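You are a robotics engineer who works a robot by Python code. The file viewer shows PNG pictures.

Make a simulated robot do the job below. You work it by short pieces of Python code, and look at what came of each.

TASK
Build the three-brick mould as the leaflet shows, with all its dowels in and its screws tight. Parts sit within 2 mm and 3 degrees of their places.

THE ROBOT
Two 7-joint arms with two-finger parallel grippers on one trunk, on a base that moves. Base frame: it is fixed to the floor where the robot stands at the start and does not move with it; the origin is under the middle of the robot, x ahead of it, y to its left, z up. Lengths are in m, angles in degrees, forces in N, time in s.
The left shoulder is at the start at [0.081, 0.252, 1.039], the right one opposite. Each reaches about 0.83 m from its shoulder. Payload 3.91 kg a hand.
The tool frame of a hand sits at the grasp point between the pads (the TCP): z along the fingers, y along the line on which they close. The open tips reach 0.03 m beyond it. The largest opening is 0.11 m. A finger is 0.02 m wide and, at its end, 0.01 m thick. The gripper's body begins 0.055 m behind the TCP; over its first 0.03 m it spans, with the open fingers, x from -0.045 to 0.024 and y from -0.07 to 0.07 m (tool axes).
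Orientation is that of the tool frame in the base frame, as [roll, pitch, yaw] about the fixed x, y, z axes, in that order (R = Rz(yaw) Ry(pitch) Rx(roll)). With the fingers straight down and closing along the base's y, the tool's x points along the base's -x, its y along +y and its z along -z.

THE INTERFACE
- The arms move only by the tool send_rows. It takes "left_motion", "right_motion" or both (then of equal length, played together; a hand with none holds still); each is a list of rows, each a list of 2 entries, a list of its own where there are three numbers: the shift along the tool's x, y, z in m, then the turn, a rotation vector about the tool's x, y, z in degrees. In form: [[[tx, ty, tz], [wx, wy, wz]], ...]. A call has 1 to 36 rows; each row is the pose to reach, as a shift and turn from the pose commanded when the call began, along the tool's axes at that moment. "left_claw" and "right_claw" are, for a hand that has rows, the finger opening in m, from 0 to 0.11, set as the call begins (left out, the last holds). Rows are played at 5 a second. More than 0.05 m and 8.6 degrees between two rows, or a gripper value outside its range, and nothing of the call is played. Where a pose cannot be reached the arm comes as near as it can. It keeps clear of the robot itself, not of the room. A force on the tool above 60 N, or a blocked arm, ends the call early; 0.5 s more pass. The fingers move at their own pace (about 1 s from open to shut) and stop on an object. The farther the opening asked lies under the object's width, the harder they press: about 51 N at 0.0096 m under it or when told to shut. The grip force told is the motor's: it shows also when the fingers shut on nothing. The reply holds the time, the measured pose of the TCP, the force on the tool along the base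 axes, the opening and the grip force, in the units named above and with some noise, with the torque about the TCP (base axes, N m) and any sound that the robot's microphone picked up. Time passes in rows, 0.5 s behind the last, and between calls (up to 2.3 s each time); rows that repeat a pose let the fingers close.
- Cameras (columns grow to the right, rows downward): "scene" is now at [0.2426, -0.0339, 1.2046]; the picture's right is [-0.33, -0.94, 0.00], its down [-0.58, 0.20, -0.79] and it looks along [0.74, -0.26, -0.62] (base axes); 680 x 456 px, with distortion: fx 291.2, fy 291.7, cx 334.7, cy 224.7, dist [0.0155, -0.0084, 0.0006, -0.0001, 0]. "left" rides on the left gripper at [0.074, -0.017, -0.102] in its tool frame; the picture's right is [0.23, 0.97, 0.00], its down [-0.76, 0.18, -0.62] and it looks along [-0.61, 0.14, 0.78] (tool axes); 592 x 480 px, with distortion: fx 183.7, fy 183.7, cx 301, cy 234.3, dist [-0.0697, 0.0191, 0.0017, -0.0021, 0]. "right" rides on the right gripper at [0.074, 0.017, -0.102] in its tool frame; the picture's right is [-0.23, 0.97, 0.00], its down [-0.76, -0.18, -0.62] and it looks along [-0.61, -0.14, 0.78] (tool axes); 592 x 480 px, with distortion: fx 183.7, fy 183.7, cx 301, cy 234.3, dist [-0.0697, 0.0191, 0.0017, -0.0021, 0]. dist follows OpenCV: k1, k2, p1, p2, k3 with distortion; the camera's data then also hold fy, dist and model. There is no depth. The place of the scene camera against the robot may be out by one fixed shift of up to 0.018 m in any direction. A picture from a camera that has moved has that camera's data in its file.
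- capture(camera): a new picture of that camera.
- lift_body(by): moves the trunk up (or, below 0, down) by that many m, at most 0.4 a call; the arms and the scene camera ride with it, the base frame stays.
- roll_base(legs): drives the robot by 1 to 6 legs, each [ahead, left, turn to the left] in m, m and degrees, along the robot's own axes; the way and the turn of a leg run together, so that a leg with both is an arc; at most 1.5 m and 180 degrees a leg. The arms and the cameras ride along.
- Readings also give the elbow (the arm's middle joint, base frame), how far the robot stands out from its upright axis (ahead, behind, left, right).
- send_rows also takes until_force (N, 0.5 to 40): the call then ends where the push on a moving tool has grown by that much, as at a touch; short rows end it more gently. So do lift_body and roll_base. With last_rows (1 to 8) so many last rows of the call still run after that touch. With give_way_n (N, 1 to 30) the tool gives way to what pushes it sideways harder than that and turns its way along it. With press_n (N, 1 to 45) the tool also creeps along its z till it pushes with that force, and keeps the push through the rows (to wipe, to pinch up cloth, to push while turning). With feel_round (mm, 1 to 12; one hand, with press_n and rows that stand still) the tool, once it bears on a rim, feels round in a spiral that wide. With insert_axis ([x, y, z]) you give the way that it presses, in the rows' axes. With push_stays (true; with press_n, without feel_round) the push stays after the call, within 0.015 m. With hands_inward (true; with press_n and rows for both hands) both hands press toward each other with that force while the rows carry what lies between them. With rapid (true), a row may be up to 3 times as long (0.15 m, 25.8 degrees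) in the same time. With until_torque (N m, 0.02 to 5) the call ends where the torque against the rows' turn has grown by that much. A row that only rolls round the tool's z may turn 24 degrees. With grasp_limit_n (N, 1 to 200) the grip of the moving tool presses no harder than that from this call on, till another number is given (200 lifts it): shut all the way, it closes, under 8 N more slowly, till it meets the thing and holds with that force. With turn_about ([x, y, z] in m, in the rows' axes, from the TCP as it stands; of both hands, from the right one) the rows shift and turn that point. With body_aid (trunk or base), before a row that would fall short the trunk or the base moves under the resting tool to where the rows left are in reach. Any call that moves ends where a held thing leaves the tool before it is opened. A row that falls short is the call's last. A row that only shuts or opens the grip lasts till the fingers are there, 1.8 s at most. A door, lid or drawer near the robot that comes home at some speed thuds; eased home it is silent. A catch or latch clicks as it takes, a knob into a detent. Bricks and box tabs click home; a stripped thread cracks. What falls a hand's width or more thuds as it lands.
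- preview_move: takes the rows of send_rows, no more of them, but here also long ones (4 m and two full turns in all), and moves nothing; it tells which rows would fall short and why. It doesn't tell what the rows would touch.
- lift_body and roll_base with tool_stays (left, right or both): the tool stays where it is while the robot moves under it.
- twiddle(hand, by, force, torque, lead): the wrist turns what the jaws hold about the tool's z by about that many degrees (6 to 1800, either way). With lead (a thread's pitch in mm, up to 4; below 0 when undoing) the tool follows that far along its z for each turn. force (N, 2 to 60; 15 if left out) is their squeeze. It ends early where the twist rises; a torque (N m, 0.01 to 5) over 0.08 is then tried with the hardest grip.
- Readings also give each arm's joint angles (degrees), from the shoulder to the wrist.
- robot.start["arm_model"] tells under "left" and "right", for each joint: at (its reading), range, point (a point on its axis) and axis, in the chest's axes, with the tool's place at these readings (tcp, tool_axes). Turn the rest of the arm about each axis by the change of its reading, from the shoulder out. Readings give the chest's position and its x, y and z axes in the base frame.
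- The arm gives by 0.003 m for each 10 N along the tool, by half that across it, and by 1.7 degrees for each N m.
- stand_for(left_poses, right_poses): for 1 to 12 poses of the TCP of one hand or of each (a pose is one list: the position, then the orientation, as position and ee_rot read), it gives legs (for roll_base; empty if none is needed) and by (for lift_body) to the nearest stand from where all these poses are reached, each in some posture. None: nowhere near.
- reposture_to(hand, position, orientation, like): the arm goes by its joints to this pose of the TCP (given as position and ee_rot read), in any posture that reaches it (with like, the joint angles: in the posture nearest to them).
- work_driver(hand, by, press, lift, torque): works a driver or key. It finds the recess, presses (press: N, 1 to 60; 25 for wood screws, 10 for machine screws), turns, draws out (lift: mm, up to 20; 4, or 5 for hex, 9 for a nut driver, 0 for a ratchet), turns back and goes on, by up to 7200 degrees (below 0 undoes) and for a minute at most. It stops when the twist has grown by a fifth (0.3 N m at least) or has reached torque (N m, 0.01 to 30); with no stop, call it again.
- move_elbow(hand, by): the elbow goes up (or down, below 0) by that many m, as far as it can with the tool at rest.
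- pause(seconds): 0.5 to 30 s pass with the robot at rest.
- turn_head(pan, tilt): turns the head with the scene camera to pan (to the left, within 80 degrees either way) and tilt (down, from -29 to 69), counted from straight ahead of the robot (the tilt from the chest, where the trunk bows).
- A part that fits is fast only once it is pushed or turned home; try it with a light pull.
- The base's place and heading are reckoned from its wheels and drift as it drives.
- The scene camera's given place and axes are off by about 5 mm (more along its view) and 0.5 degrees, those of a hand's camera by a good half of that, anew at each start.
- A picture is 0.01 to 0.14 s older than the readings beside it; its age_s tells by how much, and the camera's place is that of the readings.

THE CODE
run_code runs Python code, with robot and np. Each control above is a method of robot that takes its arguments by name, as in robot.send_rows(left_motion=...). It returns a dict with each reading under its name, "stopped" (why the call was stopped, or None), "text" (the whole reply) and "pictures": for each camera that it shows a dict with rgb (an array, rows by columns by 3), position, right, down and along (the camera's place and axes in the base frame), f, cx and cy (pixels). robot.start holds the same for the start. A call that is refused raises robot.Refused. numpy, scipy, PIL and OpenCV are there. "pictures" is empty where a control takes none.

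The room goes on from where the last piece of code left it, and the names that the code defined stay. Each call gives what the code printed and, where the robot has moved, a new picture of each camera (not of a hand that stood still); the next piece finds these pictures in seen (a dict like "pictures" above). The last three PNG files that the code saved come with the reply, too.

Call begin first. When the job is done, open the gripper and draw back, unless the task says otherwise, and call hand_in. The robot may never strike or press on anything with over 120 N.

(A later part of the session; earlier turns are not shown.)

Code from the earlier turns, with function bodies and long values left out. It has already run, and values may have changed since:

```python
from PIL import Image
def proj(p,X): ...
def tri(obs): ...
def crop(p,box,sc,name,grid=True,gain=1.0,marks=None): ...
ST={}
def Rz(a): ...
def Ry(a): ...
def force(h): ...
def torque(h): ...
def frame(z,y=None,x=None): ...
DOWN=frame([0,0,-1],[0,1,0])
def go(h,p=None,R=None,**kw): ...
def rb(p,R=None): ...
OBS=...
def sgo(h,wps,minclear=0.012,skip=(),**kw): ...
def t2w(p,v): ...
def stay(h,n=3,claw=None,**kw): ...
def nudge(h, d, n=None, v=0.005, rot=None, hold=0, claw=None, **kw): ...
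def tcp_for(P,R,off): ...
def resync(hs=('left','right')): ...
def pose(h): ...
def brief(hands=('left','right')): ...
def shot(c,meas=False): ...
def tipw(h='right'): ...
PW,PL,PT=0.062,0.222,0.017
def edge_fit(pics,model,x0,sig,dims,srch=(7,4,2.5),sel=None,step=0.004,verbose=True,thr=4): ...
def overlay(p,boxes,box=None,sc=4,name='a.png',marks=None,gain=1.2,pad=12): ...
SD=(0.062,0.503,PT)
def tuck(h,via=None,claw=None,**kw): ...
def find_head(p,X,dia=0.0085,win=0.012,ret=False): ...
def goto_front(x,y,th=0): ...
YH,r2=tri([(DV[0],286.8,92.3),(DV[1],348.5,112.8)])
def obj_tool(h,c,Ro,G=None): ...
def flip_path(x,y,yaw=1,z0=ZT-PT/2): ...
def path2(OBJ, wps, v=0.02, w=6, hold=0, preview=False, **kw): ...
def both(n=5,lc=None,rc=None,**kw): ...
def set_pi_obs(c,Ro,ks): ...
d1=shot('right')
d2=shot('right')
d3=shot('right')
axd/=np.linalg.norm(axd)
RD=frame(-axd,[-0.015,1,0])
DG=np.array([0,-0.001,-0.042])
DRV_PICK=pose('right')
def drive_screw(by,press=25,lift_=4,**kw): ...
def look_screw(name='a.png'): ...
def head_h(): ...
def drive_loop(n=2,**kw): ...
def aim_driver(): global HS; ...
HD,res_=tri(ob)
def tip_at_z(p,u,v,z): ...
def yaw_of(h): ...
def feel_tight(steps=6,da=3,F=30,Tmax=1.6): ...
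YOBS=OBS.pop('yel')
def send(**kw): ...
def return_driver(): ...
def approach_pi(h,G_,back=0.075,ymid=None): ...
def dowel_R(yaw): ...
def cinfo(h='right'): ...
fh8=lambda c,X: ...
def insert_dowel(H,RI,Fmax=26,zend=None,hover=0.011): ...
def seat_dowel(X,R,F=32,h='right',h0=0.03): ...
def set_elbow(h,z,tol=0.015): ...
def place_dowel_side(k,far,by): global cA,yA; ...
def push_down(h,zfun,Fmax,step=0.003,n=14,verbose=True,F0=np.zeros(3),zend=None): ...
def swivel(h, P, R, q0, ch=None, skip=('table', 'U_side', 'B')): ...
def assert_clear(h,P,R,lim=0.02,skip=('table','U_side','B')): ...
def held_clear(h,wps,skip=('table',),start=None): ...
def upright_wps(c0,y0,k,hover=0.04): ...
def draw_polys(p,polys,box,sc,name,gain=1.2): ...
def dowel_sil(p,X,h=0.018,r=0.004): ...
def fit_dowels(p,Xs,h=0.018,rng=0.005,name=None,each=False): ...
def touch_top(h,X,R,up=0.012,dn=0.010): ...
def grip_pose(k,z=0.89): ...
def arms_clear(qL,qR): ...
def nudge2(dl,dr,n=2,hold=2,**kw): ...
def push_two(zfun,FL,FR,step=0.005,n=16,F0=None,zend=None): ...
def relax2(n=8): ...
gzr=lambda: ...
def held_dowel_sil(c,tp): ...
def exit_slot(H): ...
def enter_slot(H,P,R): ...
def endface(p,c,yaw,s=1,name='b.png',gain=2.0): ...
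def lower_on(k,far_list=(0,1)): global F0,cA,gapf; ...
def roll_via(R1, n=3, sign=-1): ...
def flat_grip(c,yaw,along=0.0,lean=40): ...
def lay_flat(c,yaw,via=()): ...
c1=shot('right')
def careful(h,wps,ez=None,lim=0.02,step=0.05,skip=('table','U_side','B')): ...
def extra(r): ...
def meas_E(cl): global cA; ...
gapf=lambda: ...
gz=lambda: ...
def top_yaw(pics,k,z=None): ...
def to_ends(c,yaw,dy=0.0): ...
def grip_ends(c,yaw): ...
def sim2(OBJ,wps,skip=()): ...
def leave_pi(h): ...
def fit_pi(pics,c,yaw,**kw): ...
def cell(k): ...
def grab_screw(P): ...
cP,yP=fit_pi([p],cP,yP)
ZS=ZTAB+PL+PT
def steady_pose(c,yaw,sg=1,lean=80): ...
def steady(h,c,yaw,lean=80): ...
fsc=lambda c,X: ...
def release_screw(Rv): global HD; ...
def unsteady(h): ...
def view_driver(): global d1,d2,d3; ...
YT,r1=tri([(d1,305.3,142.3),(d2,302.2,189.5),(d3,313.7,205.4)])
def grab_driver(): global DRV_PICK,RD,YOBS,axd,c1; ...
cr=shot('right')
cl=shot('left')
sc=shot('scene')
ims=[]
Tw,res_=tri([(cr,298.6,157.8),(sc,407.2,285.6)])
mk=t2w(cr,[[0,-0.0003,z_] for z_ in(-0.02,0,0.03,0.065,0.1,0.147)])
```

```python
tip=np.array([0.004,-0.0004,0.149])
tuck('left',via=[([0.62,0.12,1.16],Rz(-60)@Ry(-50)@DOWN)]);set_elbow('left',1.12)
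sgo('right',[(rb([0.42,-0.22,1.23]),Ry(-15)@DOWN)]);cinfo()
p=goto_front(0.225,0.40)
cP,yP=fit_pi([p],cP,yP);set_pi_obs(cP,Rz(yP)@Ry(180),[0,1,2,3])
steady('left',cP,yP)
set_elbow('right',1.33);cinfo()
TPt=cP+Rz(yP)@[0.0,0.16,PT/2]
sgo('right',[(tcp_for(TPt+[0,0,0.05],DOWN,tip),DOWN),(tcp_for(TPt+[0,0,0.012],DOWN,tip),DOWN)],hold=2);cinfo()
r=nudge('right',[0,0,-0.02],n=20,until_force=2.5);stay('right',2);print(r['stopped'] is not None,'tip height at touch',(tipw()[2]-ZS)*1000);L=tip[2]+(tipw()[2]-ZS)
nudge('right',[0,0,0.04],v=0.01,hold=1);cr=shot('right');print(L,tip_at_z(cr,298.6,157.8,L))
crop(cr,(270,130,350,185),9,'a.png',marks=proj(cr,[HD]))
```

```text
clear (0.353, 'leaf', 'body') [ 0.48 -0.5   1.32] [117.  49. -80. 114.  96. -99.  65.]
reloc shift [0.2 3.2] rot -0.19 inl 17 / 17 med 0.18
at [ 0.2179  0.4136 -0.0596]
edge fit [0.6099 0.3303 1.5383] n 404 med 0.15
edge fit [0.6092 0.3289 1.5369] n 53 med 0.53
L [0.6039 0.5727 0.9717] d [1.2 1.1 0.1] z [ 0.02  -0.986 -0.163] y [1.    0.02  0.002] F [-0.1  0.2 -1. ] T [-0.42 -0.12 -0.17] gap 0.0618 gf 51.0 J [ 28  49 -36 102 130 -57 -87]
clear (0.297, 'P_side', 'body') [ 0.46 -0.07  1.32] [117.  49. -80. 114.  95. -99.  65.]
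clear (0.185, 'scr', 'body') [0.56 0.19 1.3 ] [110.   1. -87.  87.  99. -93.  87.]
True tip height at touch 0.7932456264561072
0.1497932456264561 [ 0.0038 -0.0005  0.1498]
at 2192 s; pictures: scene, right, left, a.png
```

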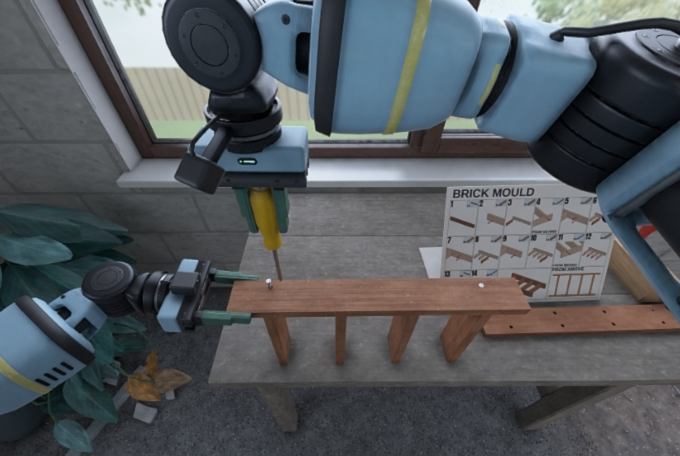

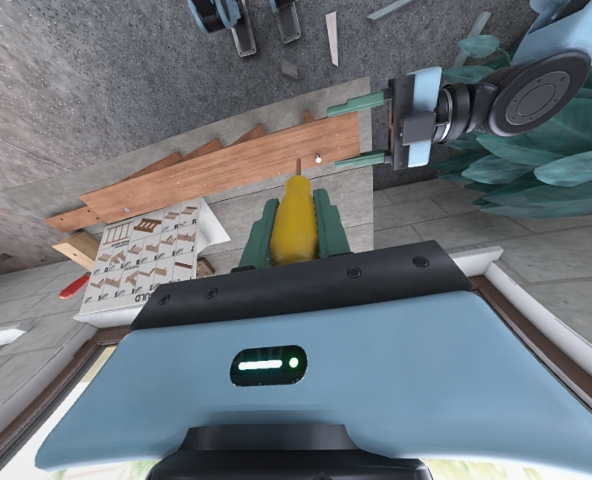

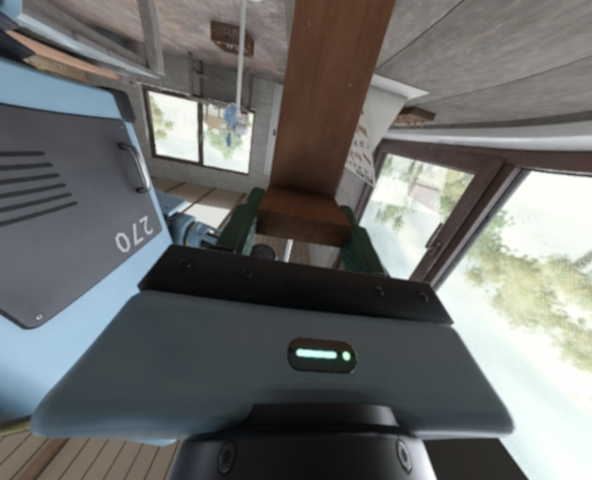

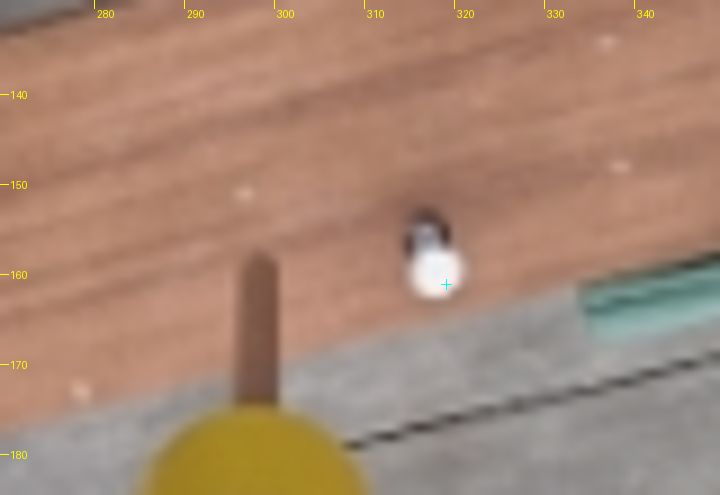

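```python
tip=np.array([0.0038,-0.0005,0.1498]);SCR=dict(h0=0.0207,turned=0)
f=find_head(cr,HD);HS=np.r_[f['P'][:2],ZS];print(HS);OBS.pop('scr',None)
drive_loop(2)
```

```text
[0.6187 0.5158 0.9775]
aim [[-0.2, 1.1], [-0.0, -0.4]]
  >> turned: 827.0
t 2257.5 tip [ 1.3  0.  20. ]
L [0.6043 0.5726 0.972 ] d [1.6 1.  0.4] z [ 0.021 -0.987 -0.156] y [ 1.     0.022 -0.   ] F [-0.4 -0.4 -1. ] T [-0.16  0.08  0.05] gap 0.0618 gf 50.8 J [ 28  49 -36 102 130 -57 -87]
R [0.621  0.5154 1.1473] d [0. 0. 0.] z [ 0.014 -0.013 -1.   ] y [0.687 0.727 0.   ] F [-0.3  0.1 -1.2] T [ 0.02  0.01 -0.01] gap 0.0266 gf 51.0 J [  99   -7  -72   79   84 -108  128]
est head 16.5
at 2258 s; pictures: scene, right, a.png
```

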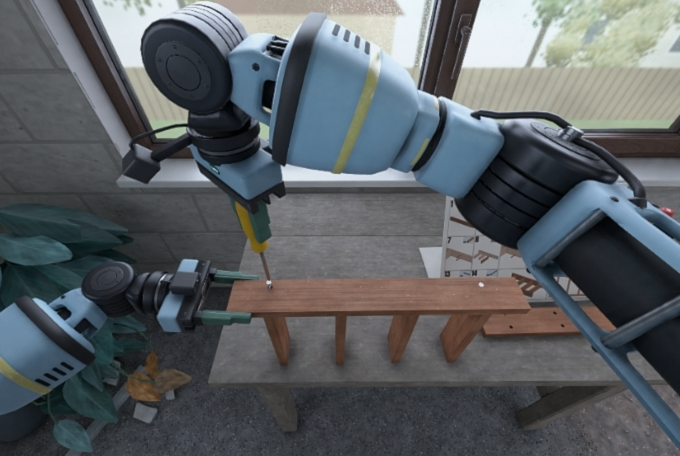

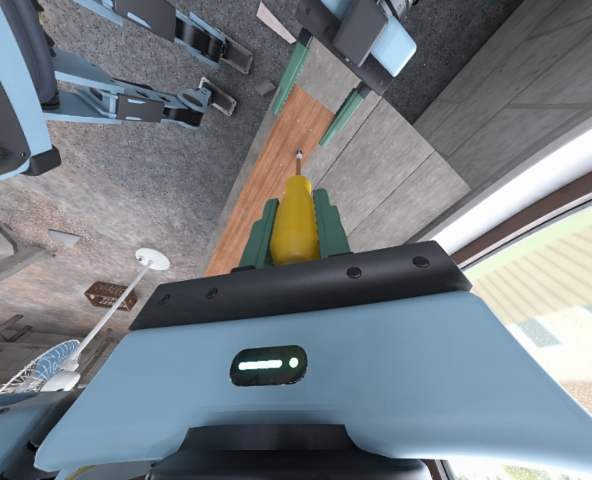

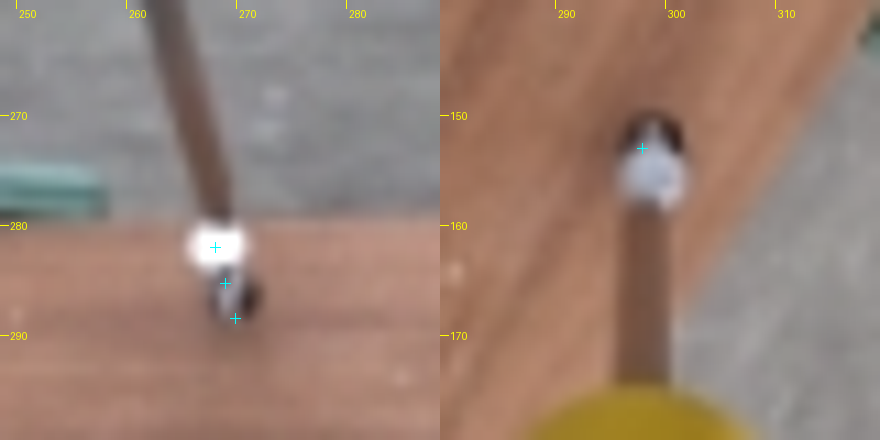

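```python
def drive_loop(n=2,ez=1.31,**kw):
    for i in range(n):
        nudge('right',[0,0,0.008],n=2);set_elbow('right',ez,0.03)
        c=aim_driver();r=drive_screw(3600,**kw);SCR['turned']+=r.get('turned',0) or 0;print('est head',round(head_h()*1000,1))
        ls=[l for l in r['text'].split('\n') if not any(l.startswith(k) for k in('clock','left_','right_','trunk travel','robot x','stands out','chest ','head pan','turned','right joints','left joints','stops so far'))]
        if r['stopped'] or ls:break
    look_screw()
drive_loop(3)
```

```text
aim [[-0.2, 1.8], [0.1, 0.8], [0.1, 0.8], [-0.0, -0.3]]
  >> turned: 746.0
t 2319.7 tip [ 1.8  1.6 16. ]
L [0.6042 0.5727 0.9718] d [1.5 1.1 0.2] z [ 0.025 -0.987 -0.156] y [ 1.     0.025 -0.   ] F [-0.2  0.3  1. ] T [-0.12  0.04  0.11] gap 0.0618 gf 50.9 J [ 28  49 -36 101 130 -57 -87]
R [0.6212 0.5188 1.1433] d [0. 0. 0.] z [ 0.015 -0.017 -1.   ] y [ 0.64   0.769 -0.003] F [ 0.7  0.1 -0.2] T [-0.   -0.02 -0.02] gap 0.0266 gf 50.9 J [  98   -8  -72   78   82 -108  124]
est head 12.6
aim [[1.4, 2.8], [0.1, 1.0], [0.1, -0.0]]
  >> turned: 746.0
t 2376.8 tip [ 1.3 -3.  12.6]
L [0.6043 0.5727 0.9718] d [1.6 1.1 0.2] z [ 0.025 -0.987 -0.156] y [ 1.     0.025 -0.   ] F [ 0.3  1.  -1. ] T [-0.12  0.05  0.12] gap 0.0618 gf 50.8 J [ 28  49 -36 101 130 -57 -87]
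R [0.6217 0.5157 1.1399] d [0. 0. 0.] z [ 0.015 -0.012 -1.   ] y [0.64  0.769 0.   ] F [-0.9  0.1 -0.9] T [ 0.01 -0.02  0.03] gap 0.0267 gf 50.6 J [  97   -7  -72   79   82 -108  124]
est head 8.8
aim [[-0.4, -2.6], [-0.5, -1.3], [0.3, -0.0]]
  >> turned: 662.0 | stopped: the twist has grown
t 2438.2 tip [ 0.6 -1.9  2.6]
L [0.6042 0.5728 0.9717] d [1.5 1.2 0.1] z [ 0.025 -0.988 -0.155] y [1.    0.025 0.   ] F [1.  0.5 0. ] T [-0.43 -0.08  0.05] gap 0.0618 gf 51.4 J [ 28  48 -36 101 130 -57 -87]
R [0.6203 0.5137 1.1299] d [0. 0. 0.] z [ 0.017  0.013 -1.   ] y [-0.385  0.923  0.005] F [-0.6  0.1 -0.1] T [-0.02  0.13 -0.02] gap 0.0267 gf 51.3 J [  98   -5  -75   80   84 -103   62]
est head 5.4
at 2438 s; pictures: scene, right, a.png
```

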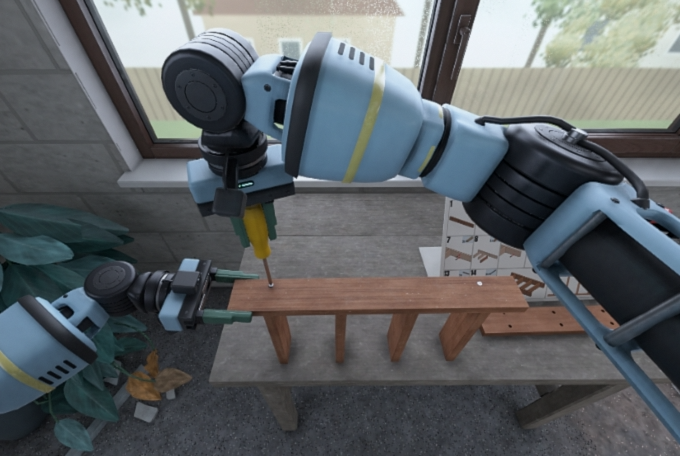

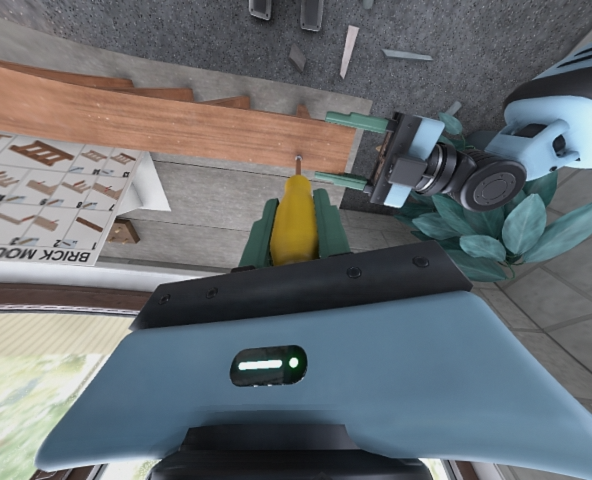

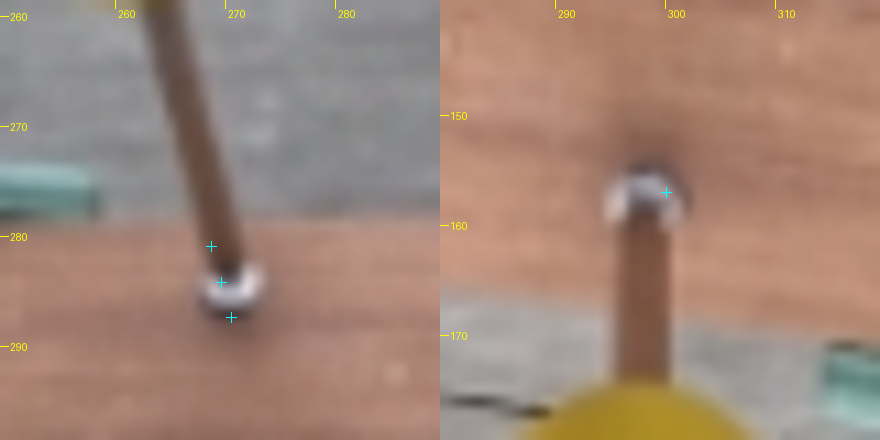

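```python
drive_loop(1)
```

```text
aim [[0.3, 0.5], [0.1, -0.5]]
  >> turned: 724.0
t 2493.1 tip [ 1.9 -0.   4.8]
L [0.6042 0.5727 0.9717] d [1.5 1.1 0.1] z [ 0.023 -0.987 -0.156] y [1.    0.023 0.   ] F [-0.6 -0.2 -0.3] T [-0.08  0.04  0.09] gap 0.0618 gf 51.2 J [ 28  49 -36 102 130 -57 -87]
R [0.6228 0.5149 1.1321] d [0. 0. 0.] z [ 0.01  -0.016 -1.   ] y [ 0.789  0.615 -0.002] F [ 0.8 -0.2 -0.8] T [-0.01 -0.03  0.03] gap 0.0267 gf 51.1 J [  92   -9  -67   79   76 -113  135]
est head 1.7
at 2493 s; pictures: scene, right, a.png
```

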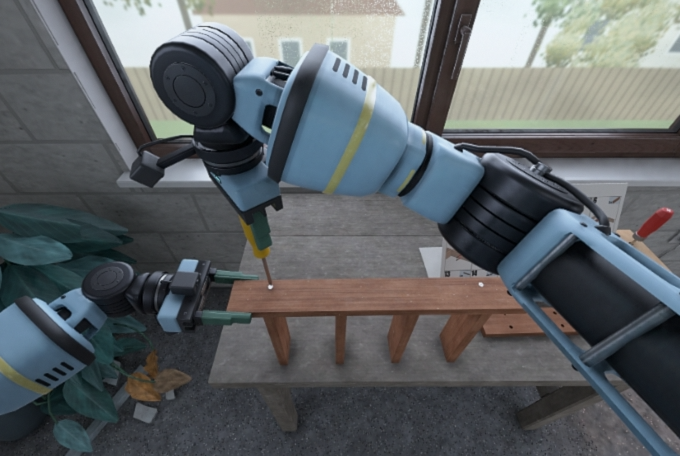

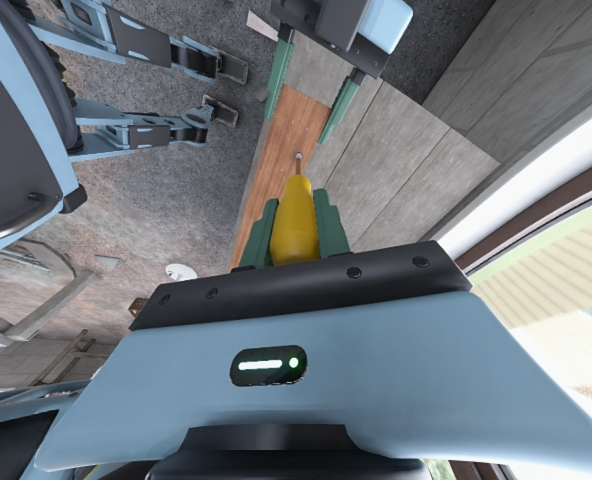

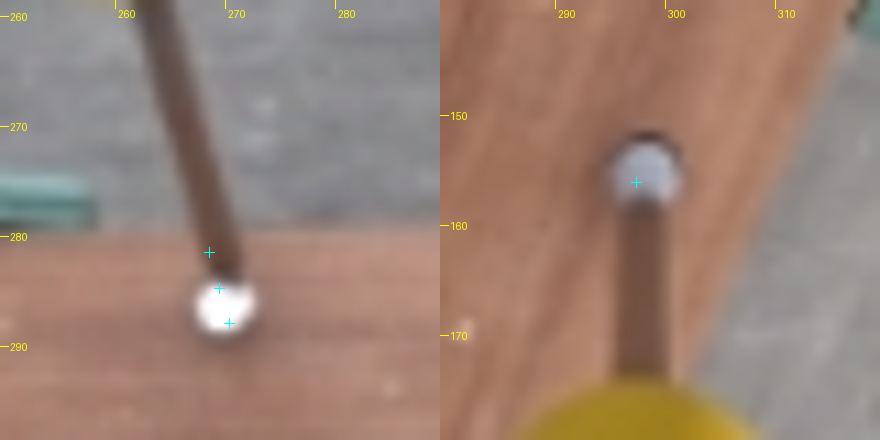

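```python
drive_loop(1);print(SCR)
```

```text
aim [[-0.4, 0.6], [-0.2, 0.8], [-0.3, 0.9], [-0.3, 0.9]]
  >> turned: 267.0 | stopped: the twist has grown
t 2532.9 tip [ 2.6 -1.7 -2.2]
L [0.604  0.5728 0.9717] d [1.3 1.2 0.1] z [ 0.023 -0.987 -0.16 ] y [1.    0.023 0.001] F [ 0.8  0.6 -0.6] T [-0.19 -0.06  0.04] gap 0.0618 gf 51.1 J [ 28  49 -36 102 130 -57 -87]
R [0.6198 0.5162 1.1251] d [0. 0. 0.] z [-0.007  0.02  -1.   ] y [-0.737 -0.676 -0.009] F [-1.8  0.  -0.7] T [-0.04  0.15 -0.01] gap 0.0267 gf 50.9 J [  98   -5  -76   80   86 -103  -48]
est head 0.3
{'h0': 0.0207, 'turned': 3972.0}
at 2533 s; pictures: scene, right, a.png
```

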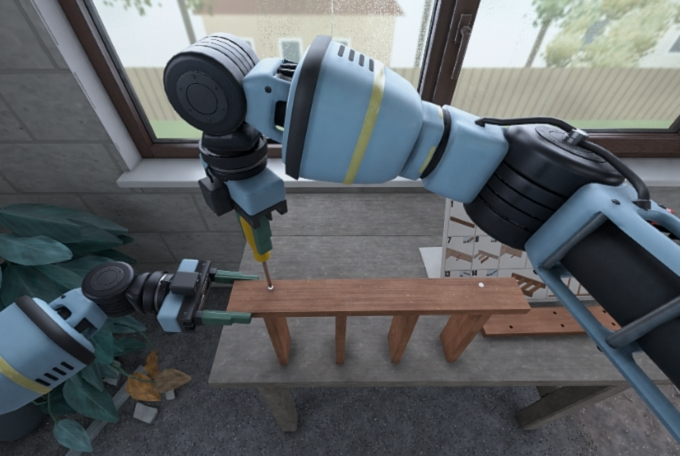

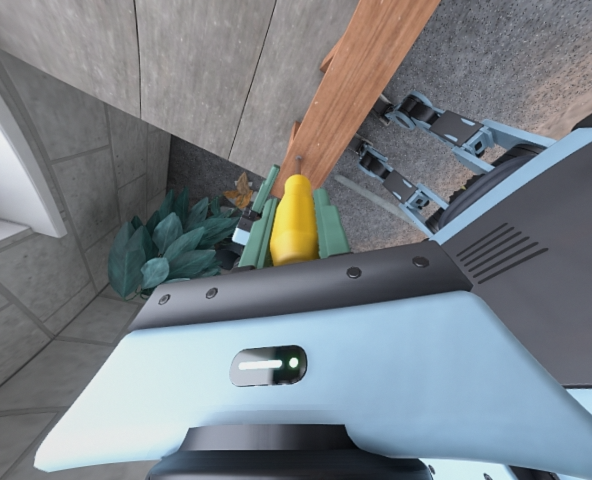

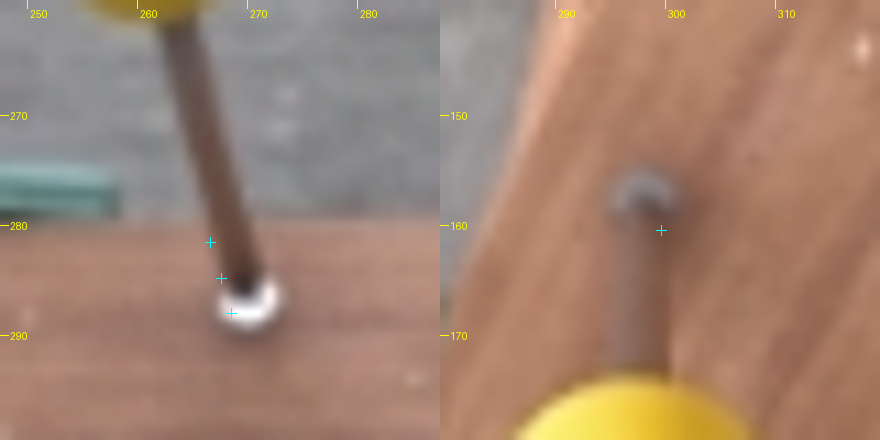

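```python
lg=feel_tight(steps=7,da=2,F=23,Tmax=1.2);brief()
```

```text
[(np.float64(-0.1), -0.02, 22, -2.3), (np.float64(1.9), 0.05, 21, -1.1), (np.float64(2.6), 0.5, 20, -1.1), (np.float64(4.9), 0.88, 22, -2.3), (np.float64(6.3), 0.68, 23, -2.2), (np.float64(8.4), 0.73, 22, -2.3), (np.float64(10.5), 0.81, 24, -2.3), (np.float64(12.8), 0.25, 24, -2.9)]
L [0.6041 0.5727 0.9717] d [1.4 1.1 0.1] z [ 0.021 -0.987 -0.162] y [1.    0.022 0.001] F [2.3 0.9 0.5] T [0.33 0.14 0.34] gap 0.0618 gf 51.0 J [ 28  49 -36 101 130 -57 -87]
R [0.6199 0.5159 1.1244] d [0. 0. 0.] z [-0.007  0.026 -1.   ] y [-0.868 -0.496 -0.007] F [ 0.3 -1.5 24.1] T [-0.15  0.    0.25] gap 0.0268 gf 51.1 J [  98   -5  -75   80   85 -103  -35]
at 2542 s; pictures: scene, right
```

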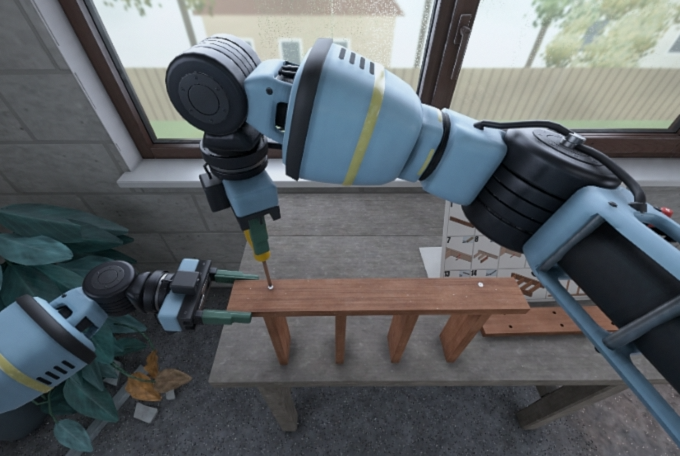

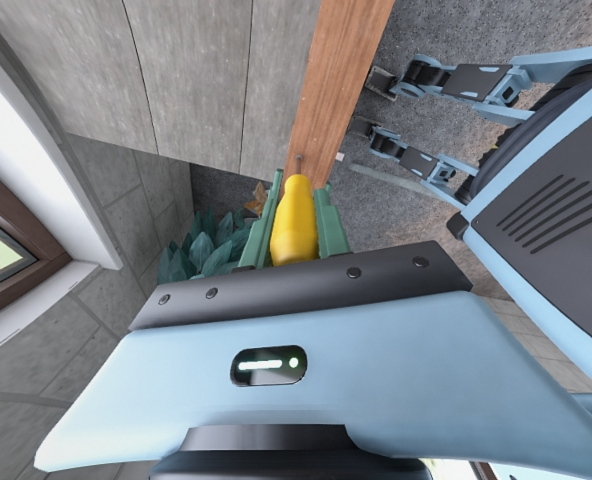

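```python
def feel_tight(steps=6,da=3,F=24,Tmax=1.3,n0=3):
    y0=yaw_of('right');log=[];tot=0
    for i in range(steps+1):
        a=0 if i==0 else da
        r=send(right_motion=[[[0,0,0],[0,0,a*k/2]] for k in(1,2)]+[[[0,0,0],[0,0,a]]]*(n0 if i==0 else 2),press_n=F,turn_about=tip.tolist())
        y1=yaw_of('right');tot+=(y0-y1+180)%360-180;y0=y1
        log.append('%.0f:%.2f/%.0fN/%.1f'%(tot,torque('right')[2],force('right')[2],(tipw()[2]-ZS)*1000))
        if r['stopped'] or abs(torque('right')[2])>Tmax or abs(ST['right_joint angles'][6])>160:break
    print(' '.join(log),r['stopped']);return log
lg=feel_tight(steps=24,da=5,F=24,Tmax=1.3);brief();look_screw()
```

```text
-0:0.67/22N/-3.0 5:1.03/23N/-2.0 10:1.03/28N/-4.0 15:0.60/34N/-4.5 20:1.32/21N/-15.8 None
L [0.6031 0.5707 0.9725] d [ 0.4 -0.9  0.9] z [ 0.016 -0.985 -0.17 ] y [1.    0.016 0.001] F [ 4.5 -1.3 -0.8] T [ 0.4   0.15 -0.62] gap 0.0618 gf 51.1 J [ 28  49 -36 101 130 -57 -86]
R [0.6219 0.5174 1.1115] d [0. 0. 0.] z [-0.01   0.027 -1.   ] y [-0.987 -0.162  0.005] F [-0.8 -0.9 21.1] T [-0.16  0.12  1.32] gap 0.0267 gf 50.5 J [  96   -5  -75   80   83 -102  -15]
at 2548 s; pictures: scene, right, a.png
```

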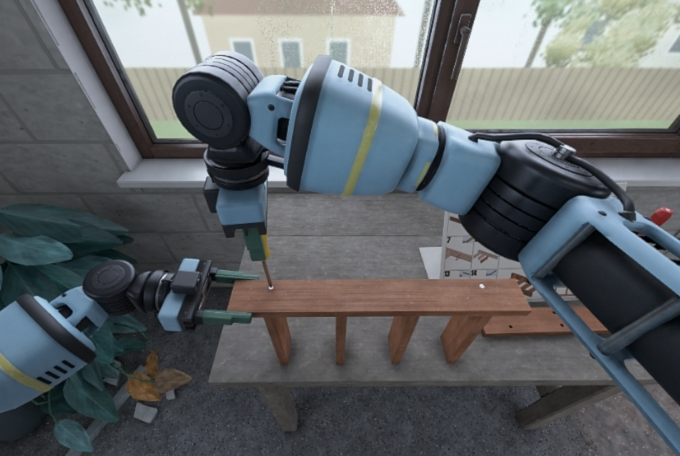

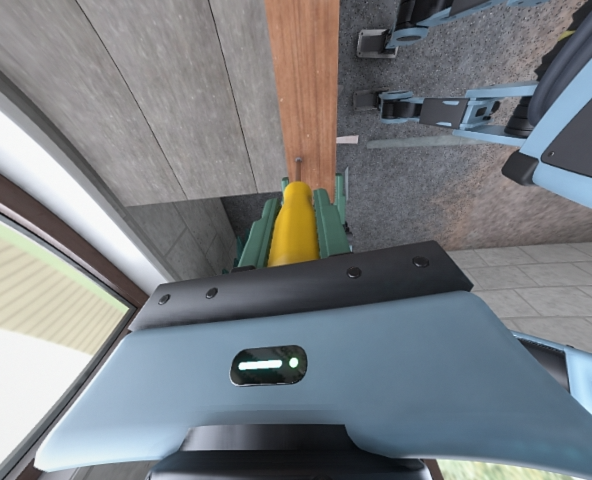

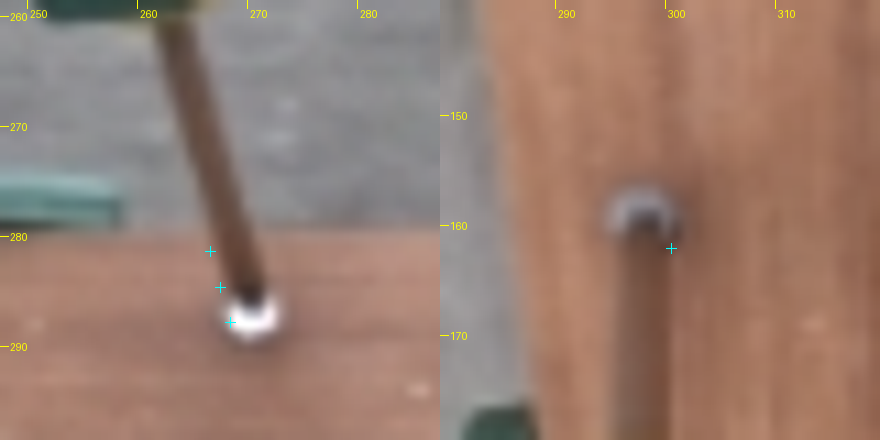

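```python
tip[2]-=0.0133
send(right_motion=[[[0,0,0],[0,0,-1.0]],[[0,0,0],[0,0,-2.2]]]+[[[0,0,0],[0,0,-2.2]]]*2,turn_about=tip.tolist());brief('right')
nudge('right',[0,0,0.04],v=0.004);resync(['right']);p,R=pose('right')
set_elbow('right',1.31,0.03)
Rs=[Rz(a)@DOWN for a in(70,35,0)]
sgo('right',[(tcp_for(HS+[0,-0.02,0.04],R_,tip),R_) for R_ in Rs],hold=2);brief()
cr=shot('right');crop(cr,(280,135,335,185),12,'a.png',marks=proj(cr,[HS,t2w(cr,tip)]))
```

```text
R [0.6222 0.5175 1.1114] d [0. 0. 0.] z [-0.013  0.029 -0.999] y [-0.981 -0.193  0.007] F [-1.7  1.   0.1] T [ 0.09  0.22 -0.03] gap 0.0266 gf 51.3 J [  98   -5  -78   80   86 -100  -17]
  (resync right 5.0 mm)
L [0.6036 0.5722 0.9724] d [0.8 0.7 0.8] z [ 0.015 -0.986 -0.168] y [1.    0.015 0.001] F [-0.4 -1.4  2.3] T [ 0.19  0.02 -0.27] gap 0.0618 gf 50.4 J [ 28  49 -36 101 130 -57 -87]
R [0.6225 0.4986 1.1534] d [-0.2 -0.2 -0.4] z [ 0.    -0.002 -1.   ] y [-0.001  1.    -0.002] F [ 0.6 -0.5  0. ] T [-0.   -0.02  0.  ] gap 0.0268 gf 50.8 J [116  -2 -93  81 106 -89  82]
at 2556 s; pictures: scene, right, a.png
```

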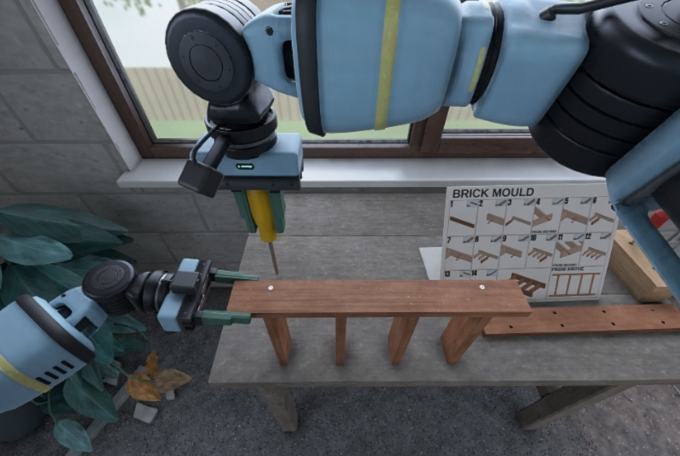

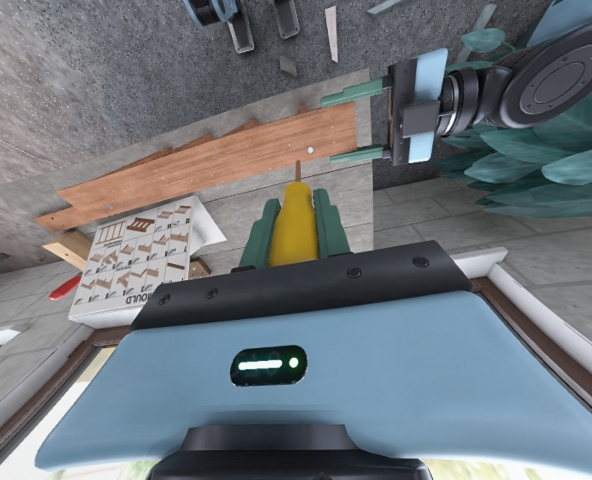

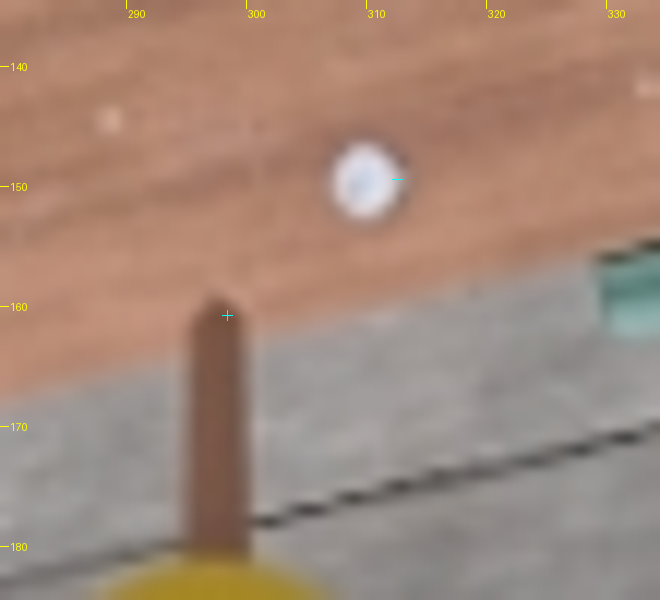

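```python
tip=tip_at_z(cr,297.6,159.7,0.1365);print(tip)
sgo('right',[([0.63,0.40,1.22],DOWN),(rb([0.42,-0.22,1.23]),Ry(-15)@DOWN)]);cinfo()
unsteady('left')
p=goto_front(0.235,0.0)
sgo('right',[([0.74,-0.36,1.12],Ry(-8)@DOWN),(tcp_for(YH+[0,0,0.06],DOWN,tip),DOWN)],hold=1);cinfo()
return_driver();brief('right')
```

```text
[ 0.0054 -0.0013  0.1365]
clear (0.295, 'P_side', 'body') [ 0.45 -0.08  1.34] [124.  50. -90. 116.  98. -94.  66.]
reloc shift [ 2.5 -7.4] rot 0.02 inl 18 / 18 med 0.09
at [ 0.237  -0.0121 -0.2403]
clear (0.117, 'leaf', 'body') [ 0.5  -0.49  1.24] [100.  47. -99.  65.  94. -81.  18.]
servo [[-0.3, 1.3], [-0.2, 1.4], [-0.2, -0.7]]
depth -57.46082116276807 [-3.7923 -0.3443 -0.4   ]
R [ 0.7969 -0.4138  0.9967] d [-0.5 -0.2 -0.2] z [-0.002 -0.    -1.   ] y [-0.001  1.     0.   ] F [0.4 0.3 0.4] T [ 0.02 -0.   -0.01] gap 0.0496 gf 0.0 J [ 97  46 -98  64  93 -81  18]
at 2589 s; pictures: scene, right, left
```

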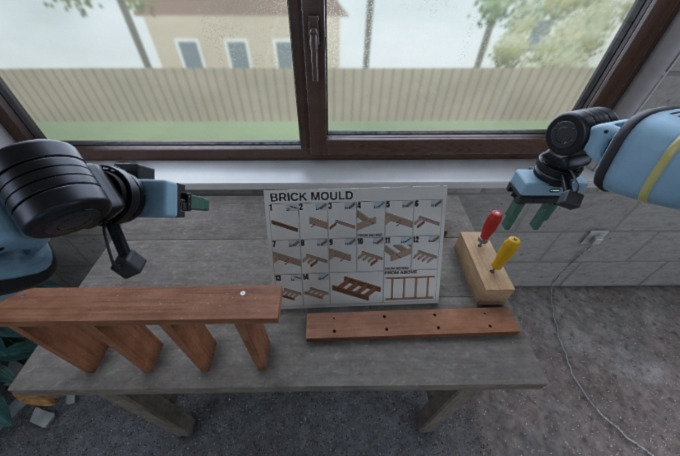

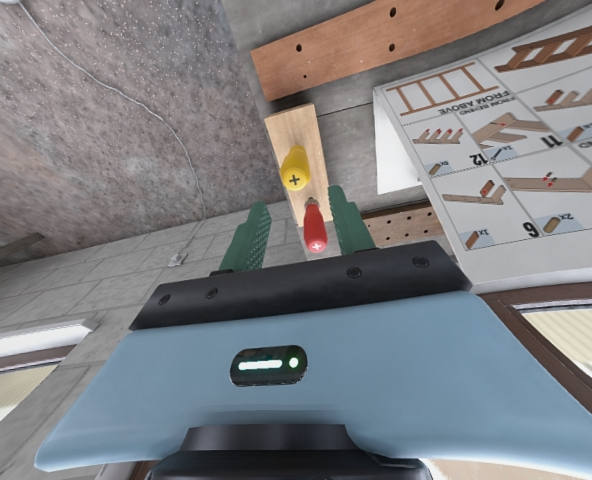

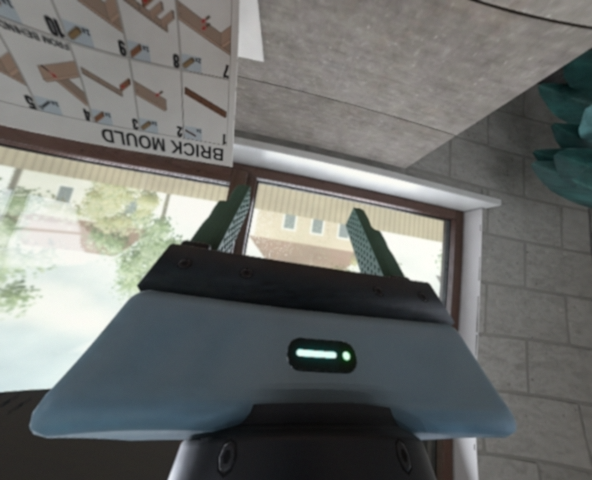

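```python
tuck('right',via=[([0.76,-0.36,1.1],Ry(-20)@DOWN)],claw=0.03);set_elbow('right',1.12)
p=goto_front(0.238,0.33)
cP,yP=fit_pi([p],cP,yP);RP=Rz(yP)@Ry(180);set_pi_obs(cP,RP,[0,1,2,3])
for h in('left','right'):approach_pi(h,obj_tool(h,cP,RP))
cl=shot('left');cr=shot('right')
md=lambda x:(np.array([x[0],x[1],cP[2]+x[3]]),Rz(x[2]))
x=edge_fit([cl,cr],md,[cP[0],cP[1],yP,0],[0.003,0.003,0.5,0.001],SD,srch=(5,3,2),sel=lambda Q:abs(Q[1])>0.2)
overlay(cl,[(*md(x),SD)],name='a.png');overlay(cr,[(*md(x),SD)],name='b.png')
```

```text
reloc shift [1.4 4.6] rot -0.20 inl 11 / 11 med 0.17
at [ 0.2351  0.3395 -0.1442]
edge fit [0.6074 0.3299 0.9324] n 405 med 0.13
  >> left hand out of reach, approached as far as the arm can: row 1
L [0.6035 0.6449 0.9551] d [-0.   0.5  0.3] z [ 0.02  -0.79   0.613] y [ 1.     0.025 -0.001] F [ 0.  -0.6 -0.4] T [ 0.01 -0.02  0.01] gap 0.0893 gf 0.1 J [  19   16   14   63  139 -113  -90]
[0.3323 0.6912 0.9433]
  >> right hand out of reach, approached as far as the arm can: row 1
R [0.6108 0.0164 0.9536] d [-0.3  0.3 -0.6] z [-0.014  0.788  0.616] y [-1.    -0.019  0.001] F [ 0.3  0.3 -0.9] T [ 0.03 -0.05 -0.03] gap 0.0898 gf 0.1 J [  22   21    7   56  144 -116  -93]
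[ 0.3479 -0.0359  0.9562]
edge fit [ 0.6068  0.331   0.9064 -0.0028] n 124 med 0.37
at 2617 s; pictures: scene, right, left, a.png, b.png
```

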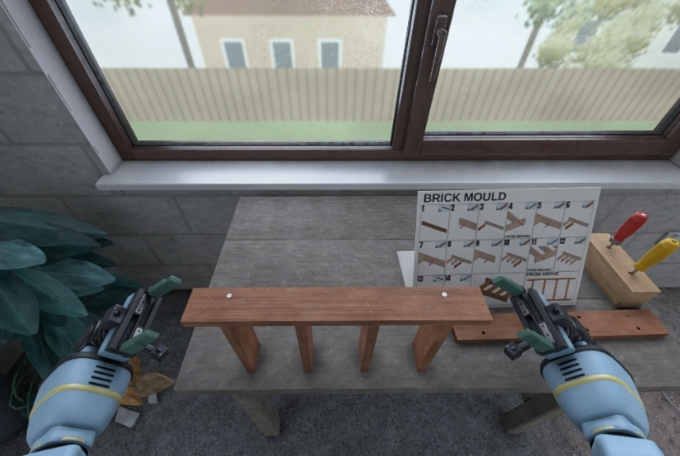

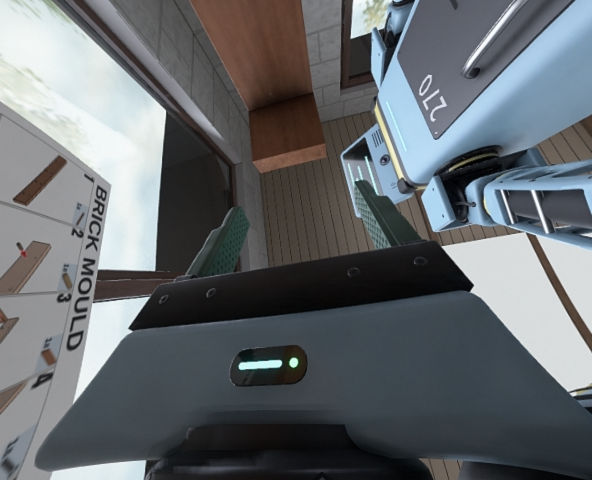

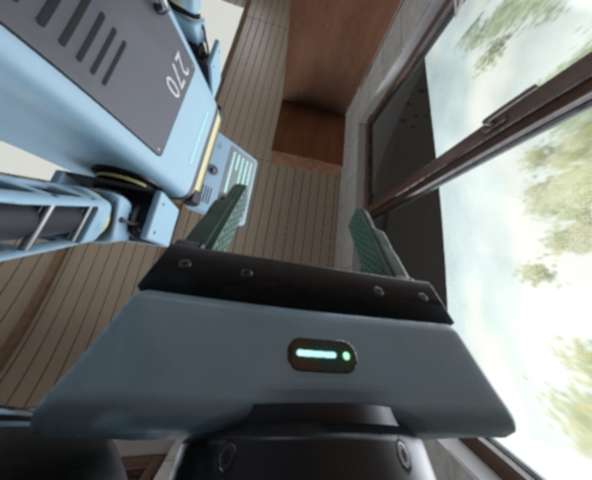

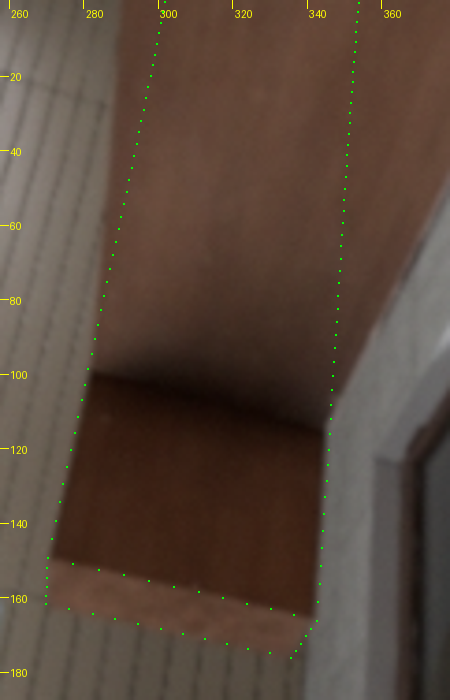

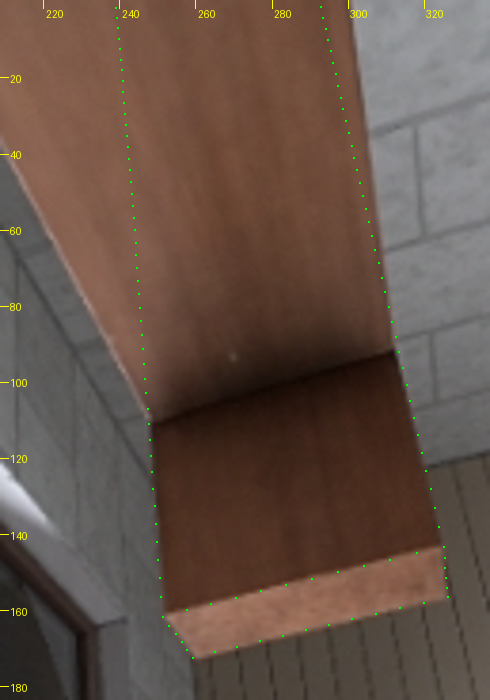

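```python
cP=np.array([x[0],x[1],0.9688]);yP=x[2];RP=Rz(yP)@Ry(180)
for h in('left','right'):
    P,R=obj_tool(h,cP,RP);sg=1 if h=='left' else -1
    go(h,P+[0,sg*0.045,0.002],R,v=0.012);r=go(h,P,R,v=0.005,until_force=2.5,hold=1)
    if r['stopped']:raise RuntimeError('touched '+h)
both(7,0.04,0.04);brief()
OBJ=dict(c=cP.copy(),R=RP,G={h:(RP.T@(pose(h)[0]-cP),RP.T@pose(h)[1]) for h in('left','right')})
FP=flip_path(0.615,0.33,1);BP=[(cP+[0,0,0.015],RP)]+FP[-2:0:-1]+[([0.615,0.33,0.78],Rz(1))]
sim2(OBJ,BP);path2(OBJ,BP,preview=True,v=0.04,w=8);
```

```text
L [0.6033 0.5696 0.9489] d [ 0.1 -0.2 -0.3] z [ 0.013 -0.789  0.614] y [1.    0.017 0.001] F [ 0.5  0.1 -0.2] T [-0.   -0.02  0.  ] gap 0.061 gf 50.8 J [  16    9   10   69  134 -107  -93]
R [0.6098 0.0927 0.9493] d [-0.6  0.6 -0.1] z [-0.01   0.786  0.618] y [-1.    -0.014  0.001] F [ 1.1 -0.4  0.1] T [-0.02 -0.02 -0.02] gap 0.0617 gf 51.0 J [  19   15    4   65  140 -108  -95]
left err 0.0000 mar 10 (0.066, 'table', 'cam') [ 29.  49. -46.  87. 107. -56.  91.]
right err 0.0001 mar 10 (0.043, 'B', 'fore') [ 42.  54. -65.  82. 121. -53.  82.]
28 left hand would fall short: row 26, 27, 28 (row 26: joint 5, 6 at its end (1 is at the shoulder); short by 0.005 m and 169.0 degrees; another posture of the arm reaches the last pose; with body_aid the robot looks for a place from which the rows are in reach)
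right hand would fall short: row 26, 27, 28 (row 26: joint 5, 6 at its end (1 is at the shoulder); short by 0.004 m and 179.0 degrees; another posture of the arm reaches the last pose; with body_aid the robot looks for a place from which the rows are in reach)
at 2626 s; pictures: scene, right, left
```

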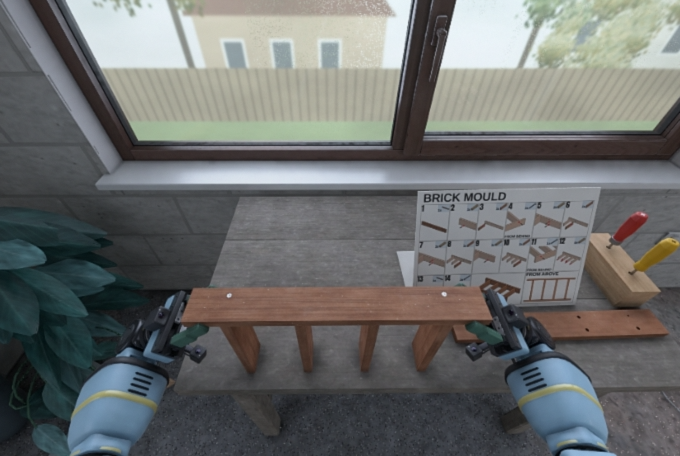

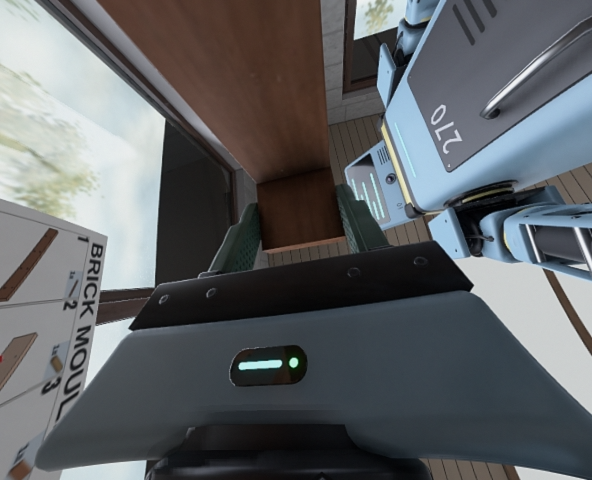

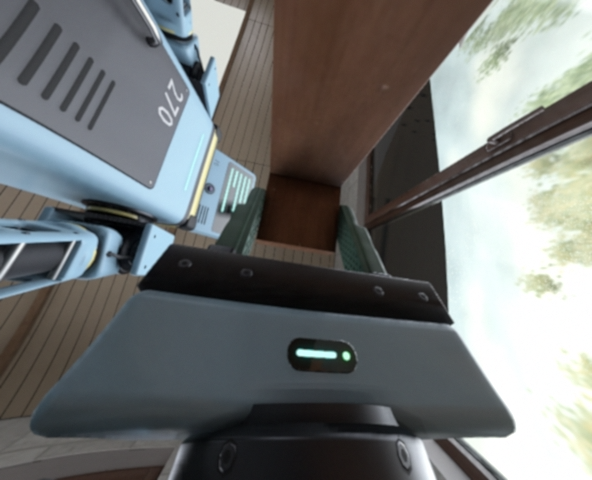

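```python
path2(OBJ,BP[:8],preview=True,v=0.04,w=8)
r=path2(OBJ,BP[:1],v=0.004,hold=1);brief()
r=path2(OBJ,BP[1:8],v=0.015,w=5,hold=1);print(r['stopped']);brief()
r=path2(OBJ,BP[8:],preview=True,v=0.04,w=8)
if 'every row' in r['text']:
    r=path2(OBJ,BP[8:],v=0.015,w=5,hold=1);print(r['stopped']);brief()
```

```text
14 every row is in reach
L [0.6024 0.5703 0.9622] d [-0.9  0.4 -2. ] z [ 0.012 -0.788  0.616] y [1.    0.017 0.002] F [ 0.8  0.3 -5. ] T [0.  0.  0.2] gap 0.061 gf 50.9 J [  15    9   10   73  135 -105  -91]
R [0.6112 0.0925 0.9649] d [0.9 0.4 0.5] z [-0.013  0.784  0.621] y [-1.    -0.017  0.001] F [-1.5  0.3 -4.8] T [0.   0.   0.12] gap 0.0617 gf 51.5 J [  18   15    5   68  141 -106  -93]
None
L [0.5913 0.5676 0.9521] d [ 0.  -0.6 -0.6] z [ 0.625 -0.781  0.009] y [ 0.011 -0.002 -1.   ] F [-0.6 -1.8 -4.6] T [-0.24 -0.36  0.29] gap 0.061 gf 50.9 J [-13  33   0 115 122 -38  -2]
R [0.6001 0.0906 0.9533] d [ 0.2 -0.1 -0.2] z [0.608 0.794 0.002] y [-0.004  0.001  1.   ] F [-0.   1.9 -5. ] T [ 0.22 -0.22 -0.26] gap 0.0617 gf 50.4 J [-11  43  -4 112 138 -35 -12]
14 every row is in reach
None
L [0.6113 0.5672 0.7977] d [ 0.6 -1.3 -1.4] z [ 0.014 -0.787 -0.617] y [-1.    -0.016 -0.003] F [ 1.3  2.9 -6.1] T [-0.19 -0.15  0.88] gap 0.061 gf 50.6 J [ 29  48 -46  87 106 -57  92]
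R [0.6212 0.0915 0.7979] d [ 1.7 -0.1 -1.4] z [-0.024  0.786 -0.618] y [ 1.     0.025 -0.006] F [-1.4 -1.2 -5.9] T [ 0.13  0.13 -0.3 ] gap 0.0615 gf 50.2 J [ 42  53 -64  81 121 -54  82]
at 2639 s; pictures: scene, right, left
```

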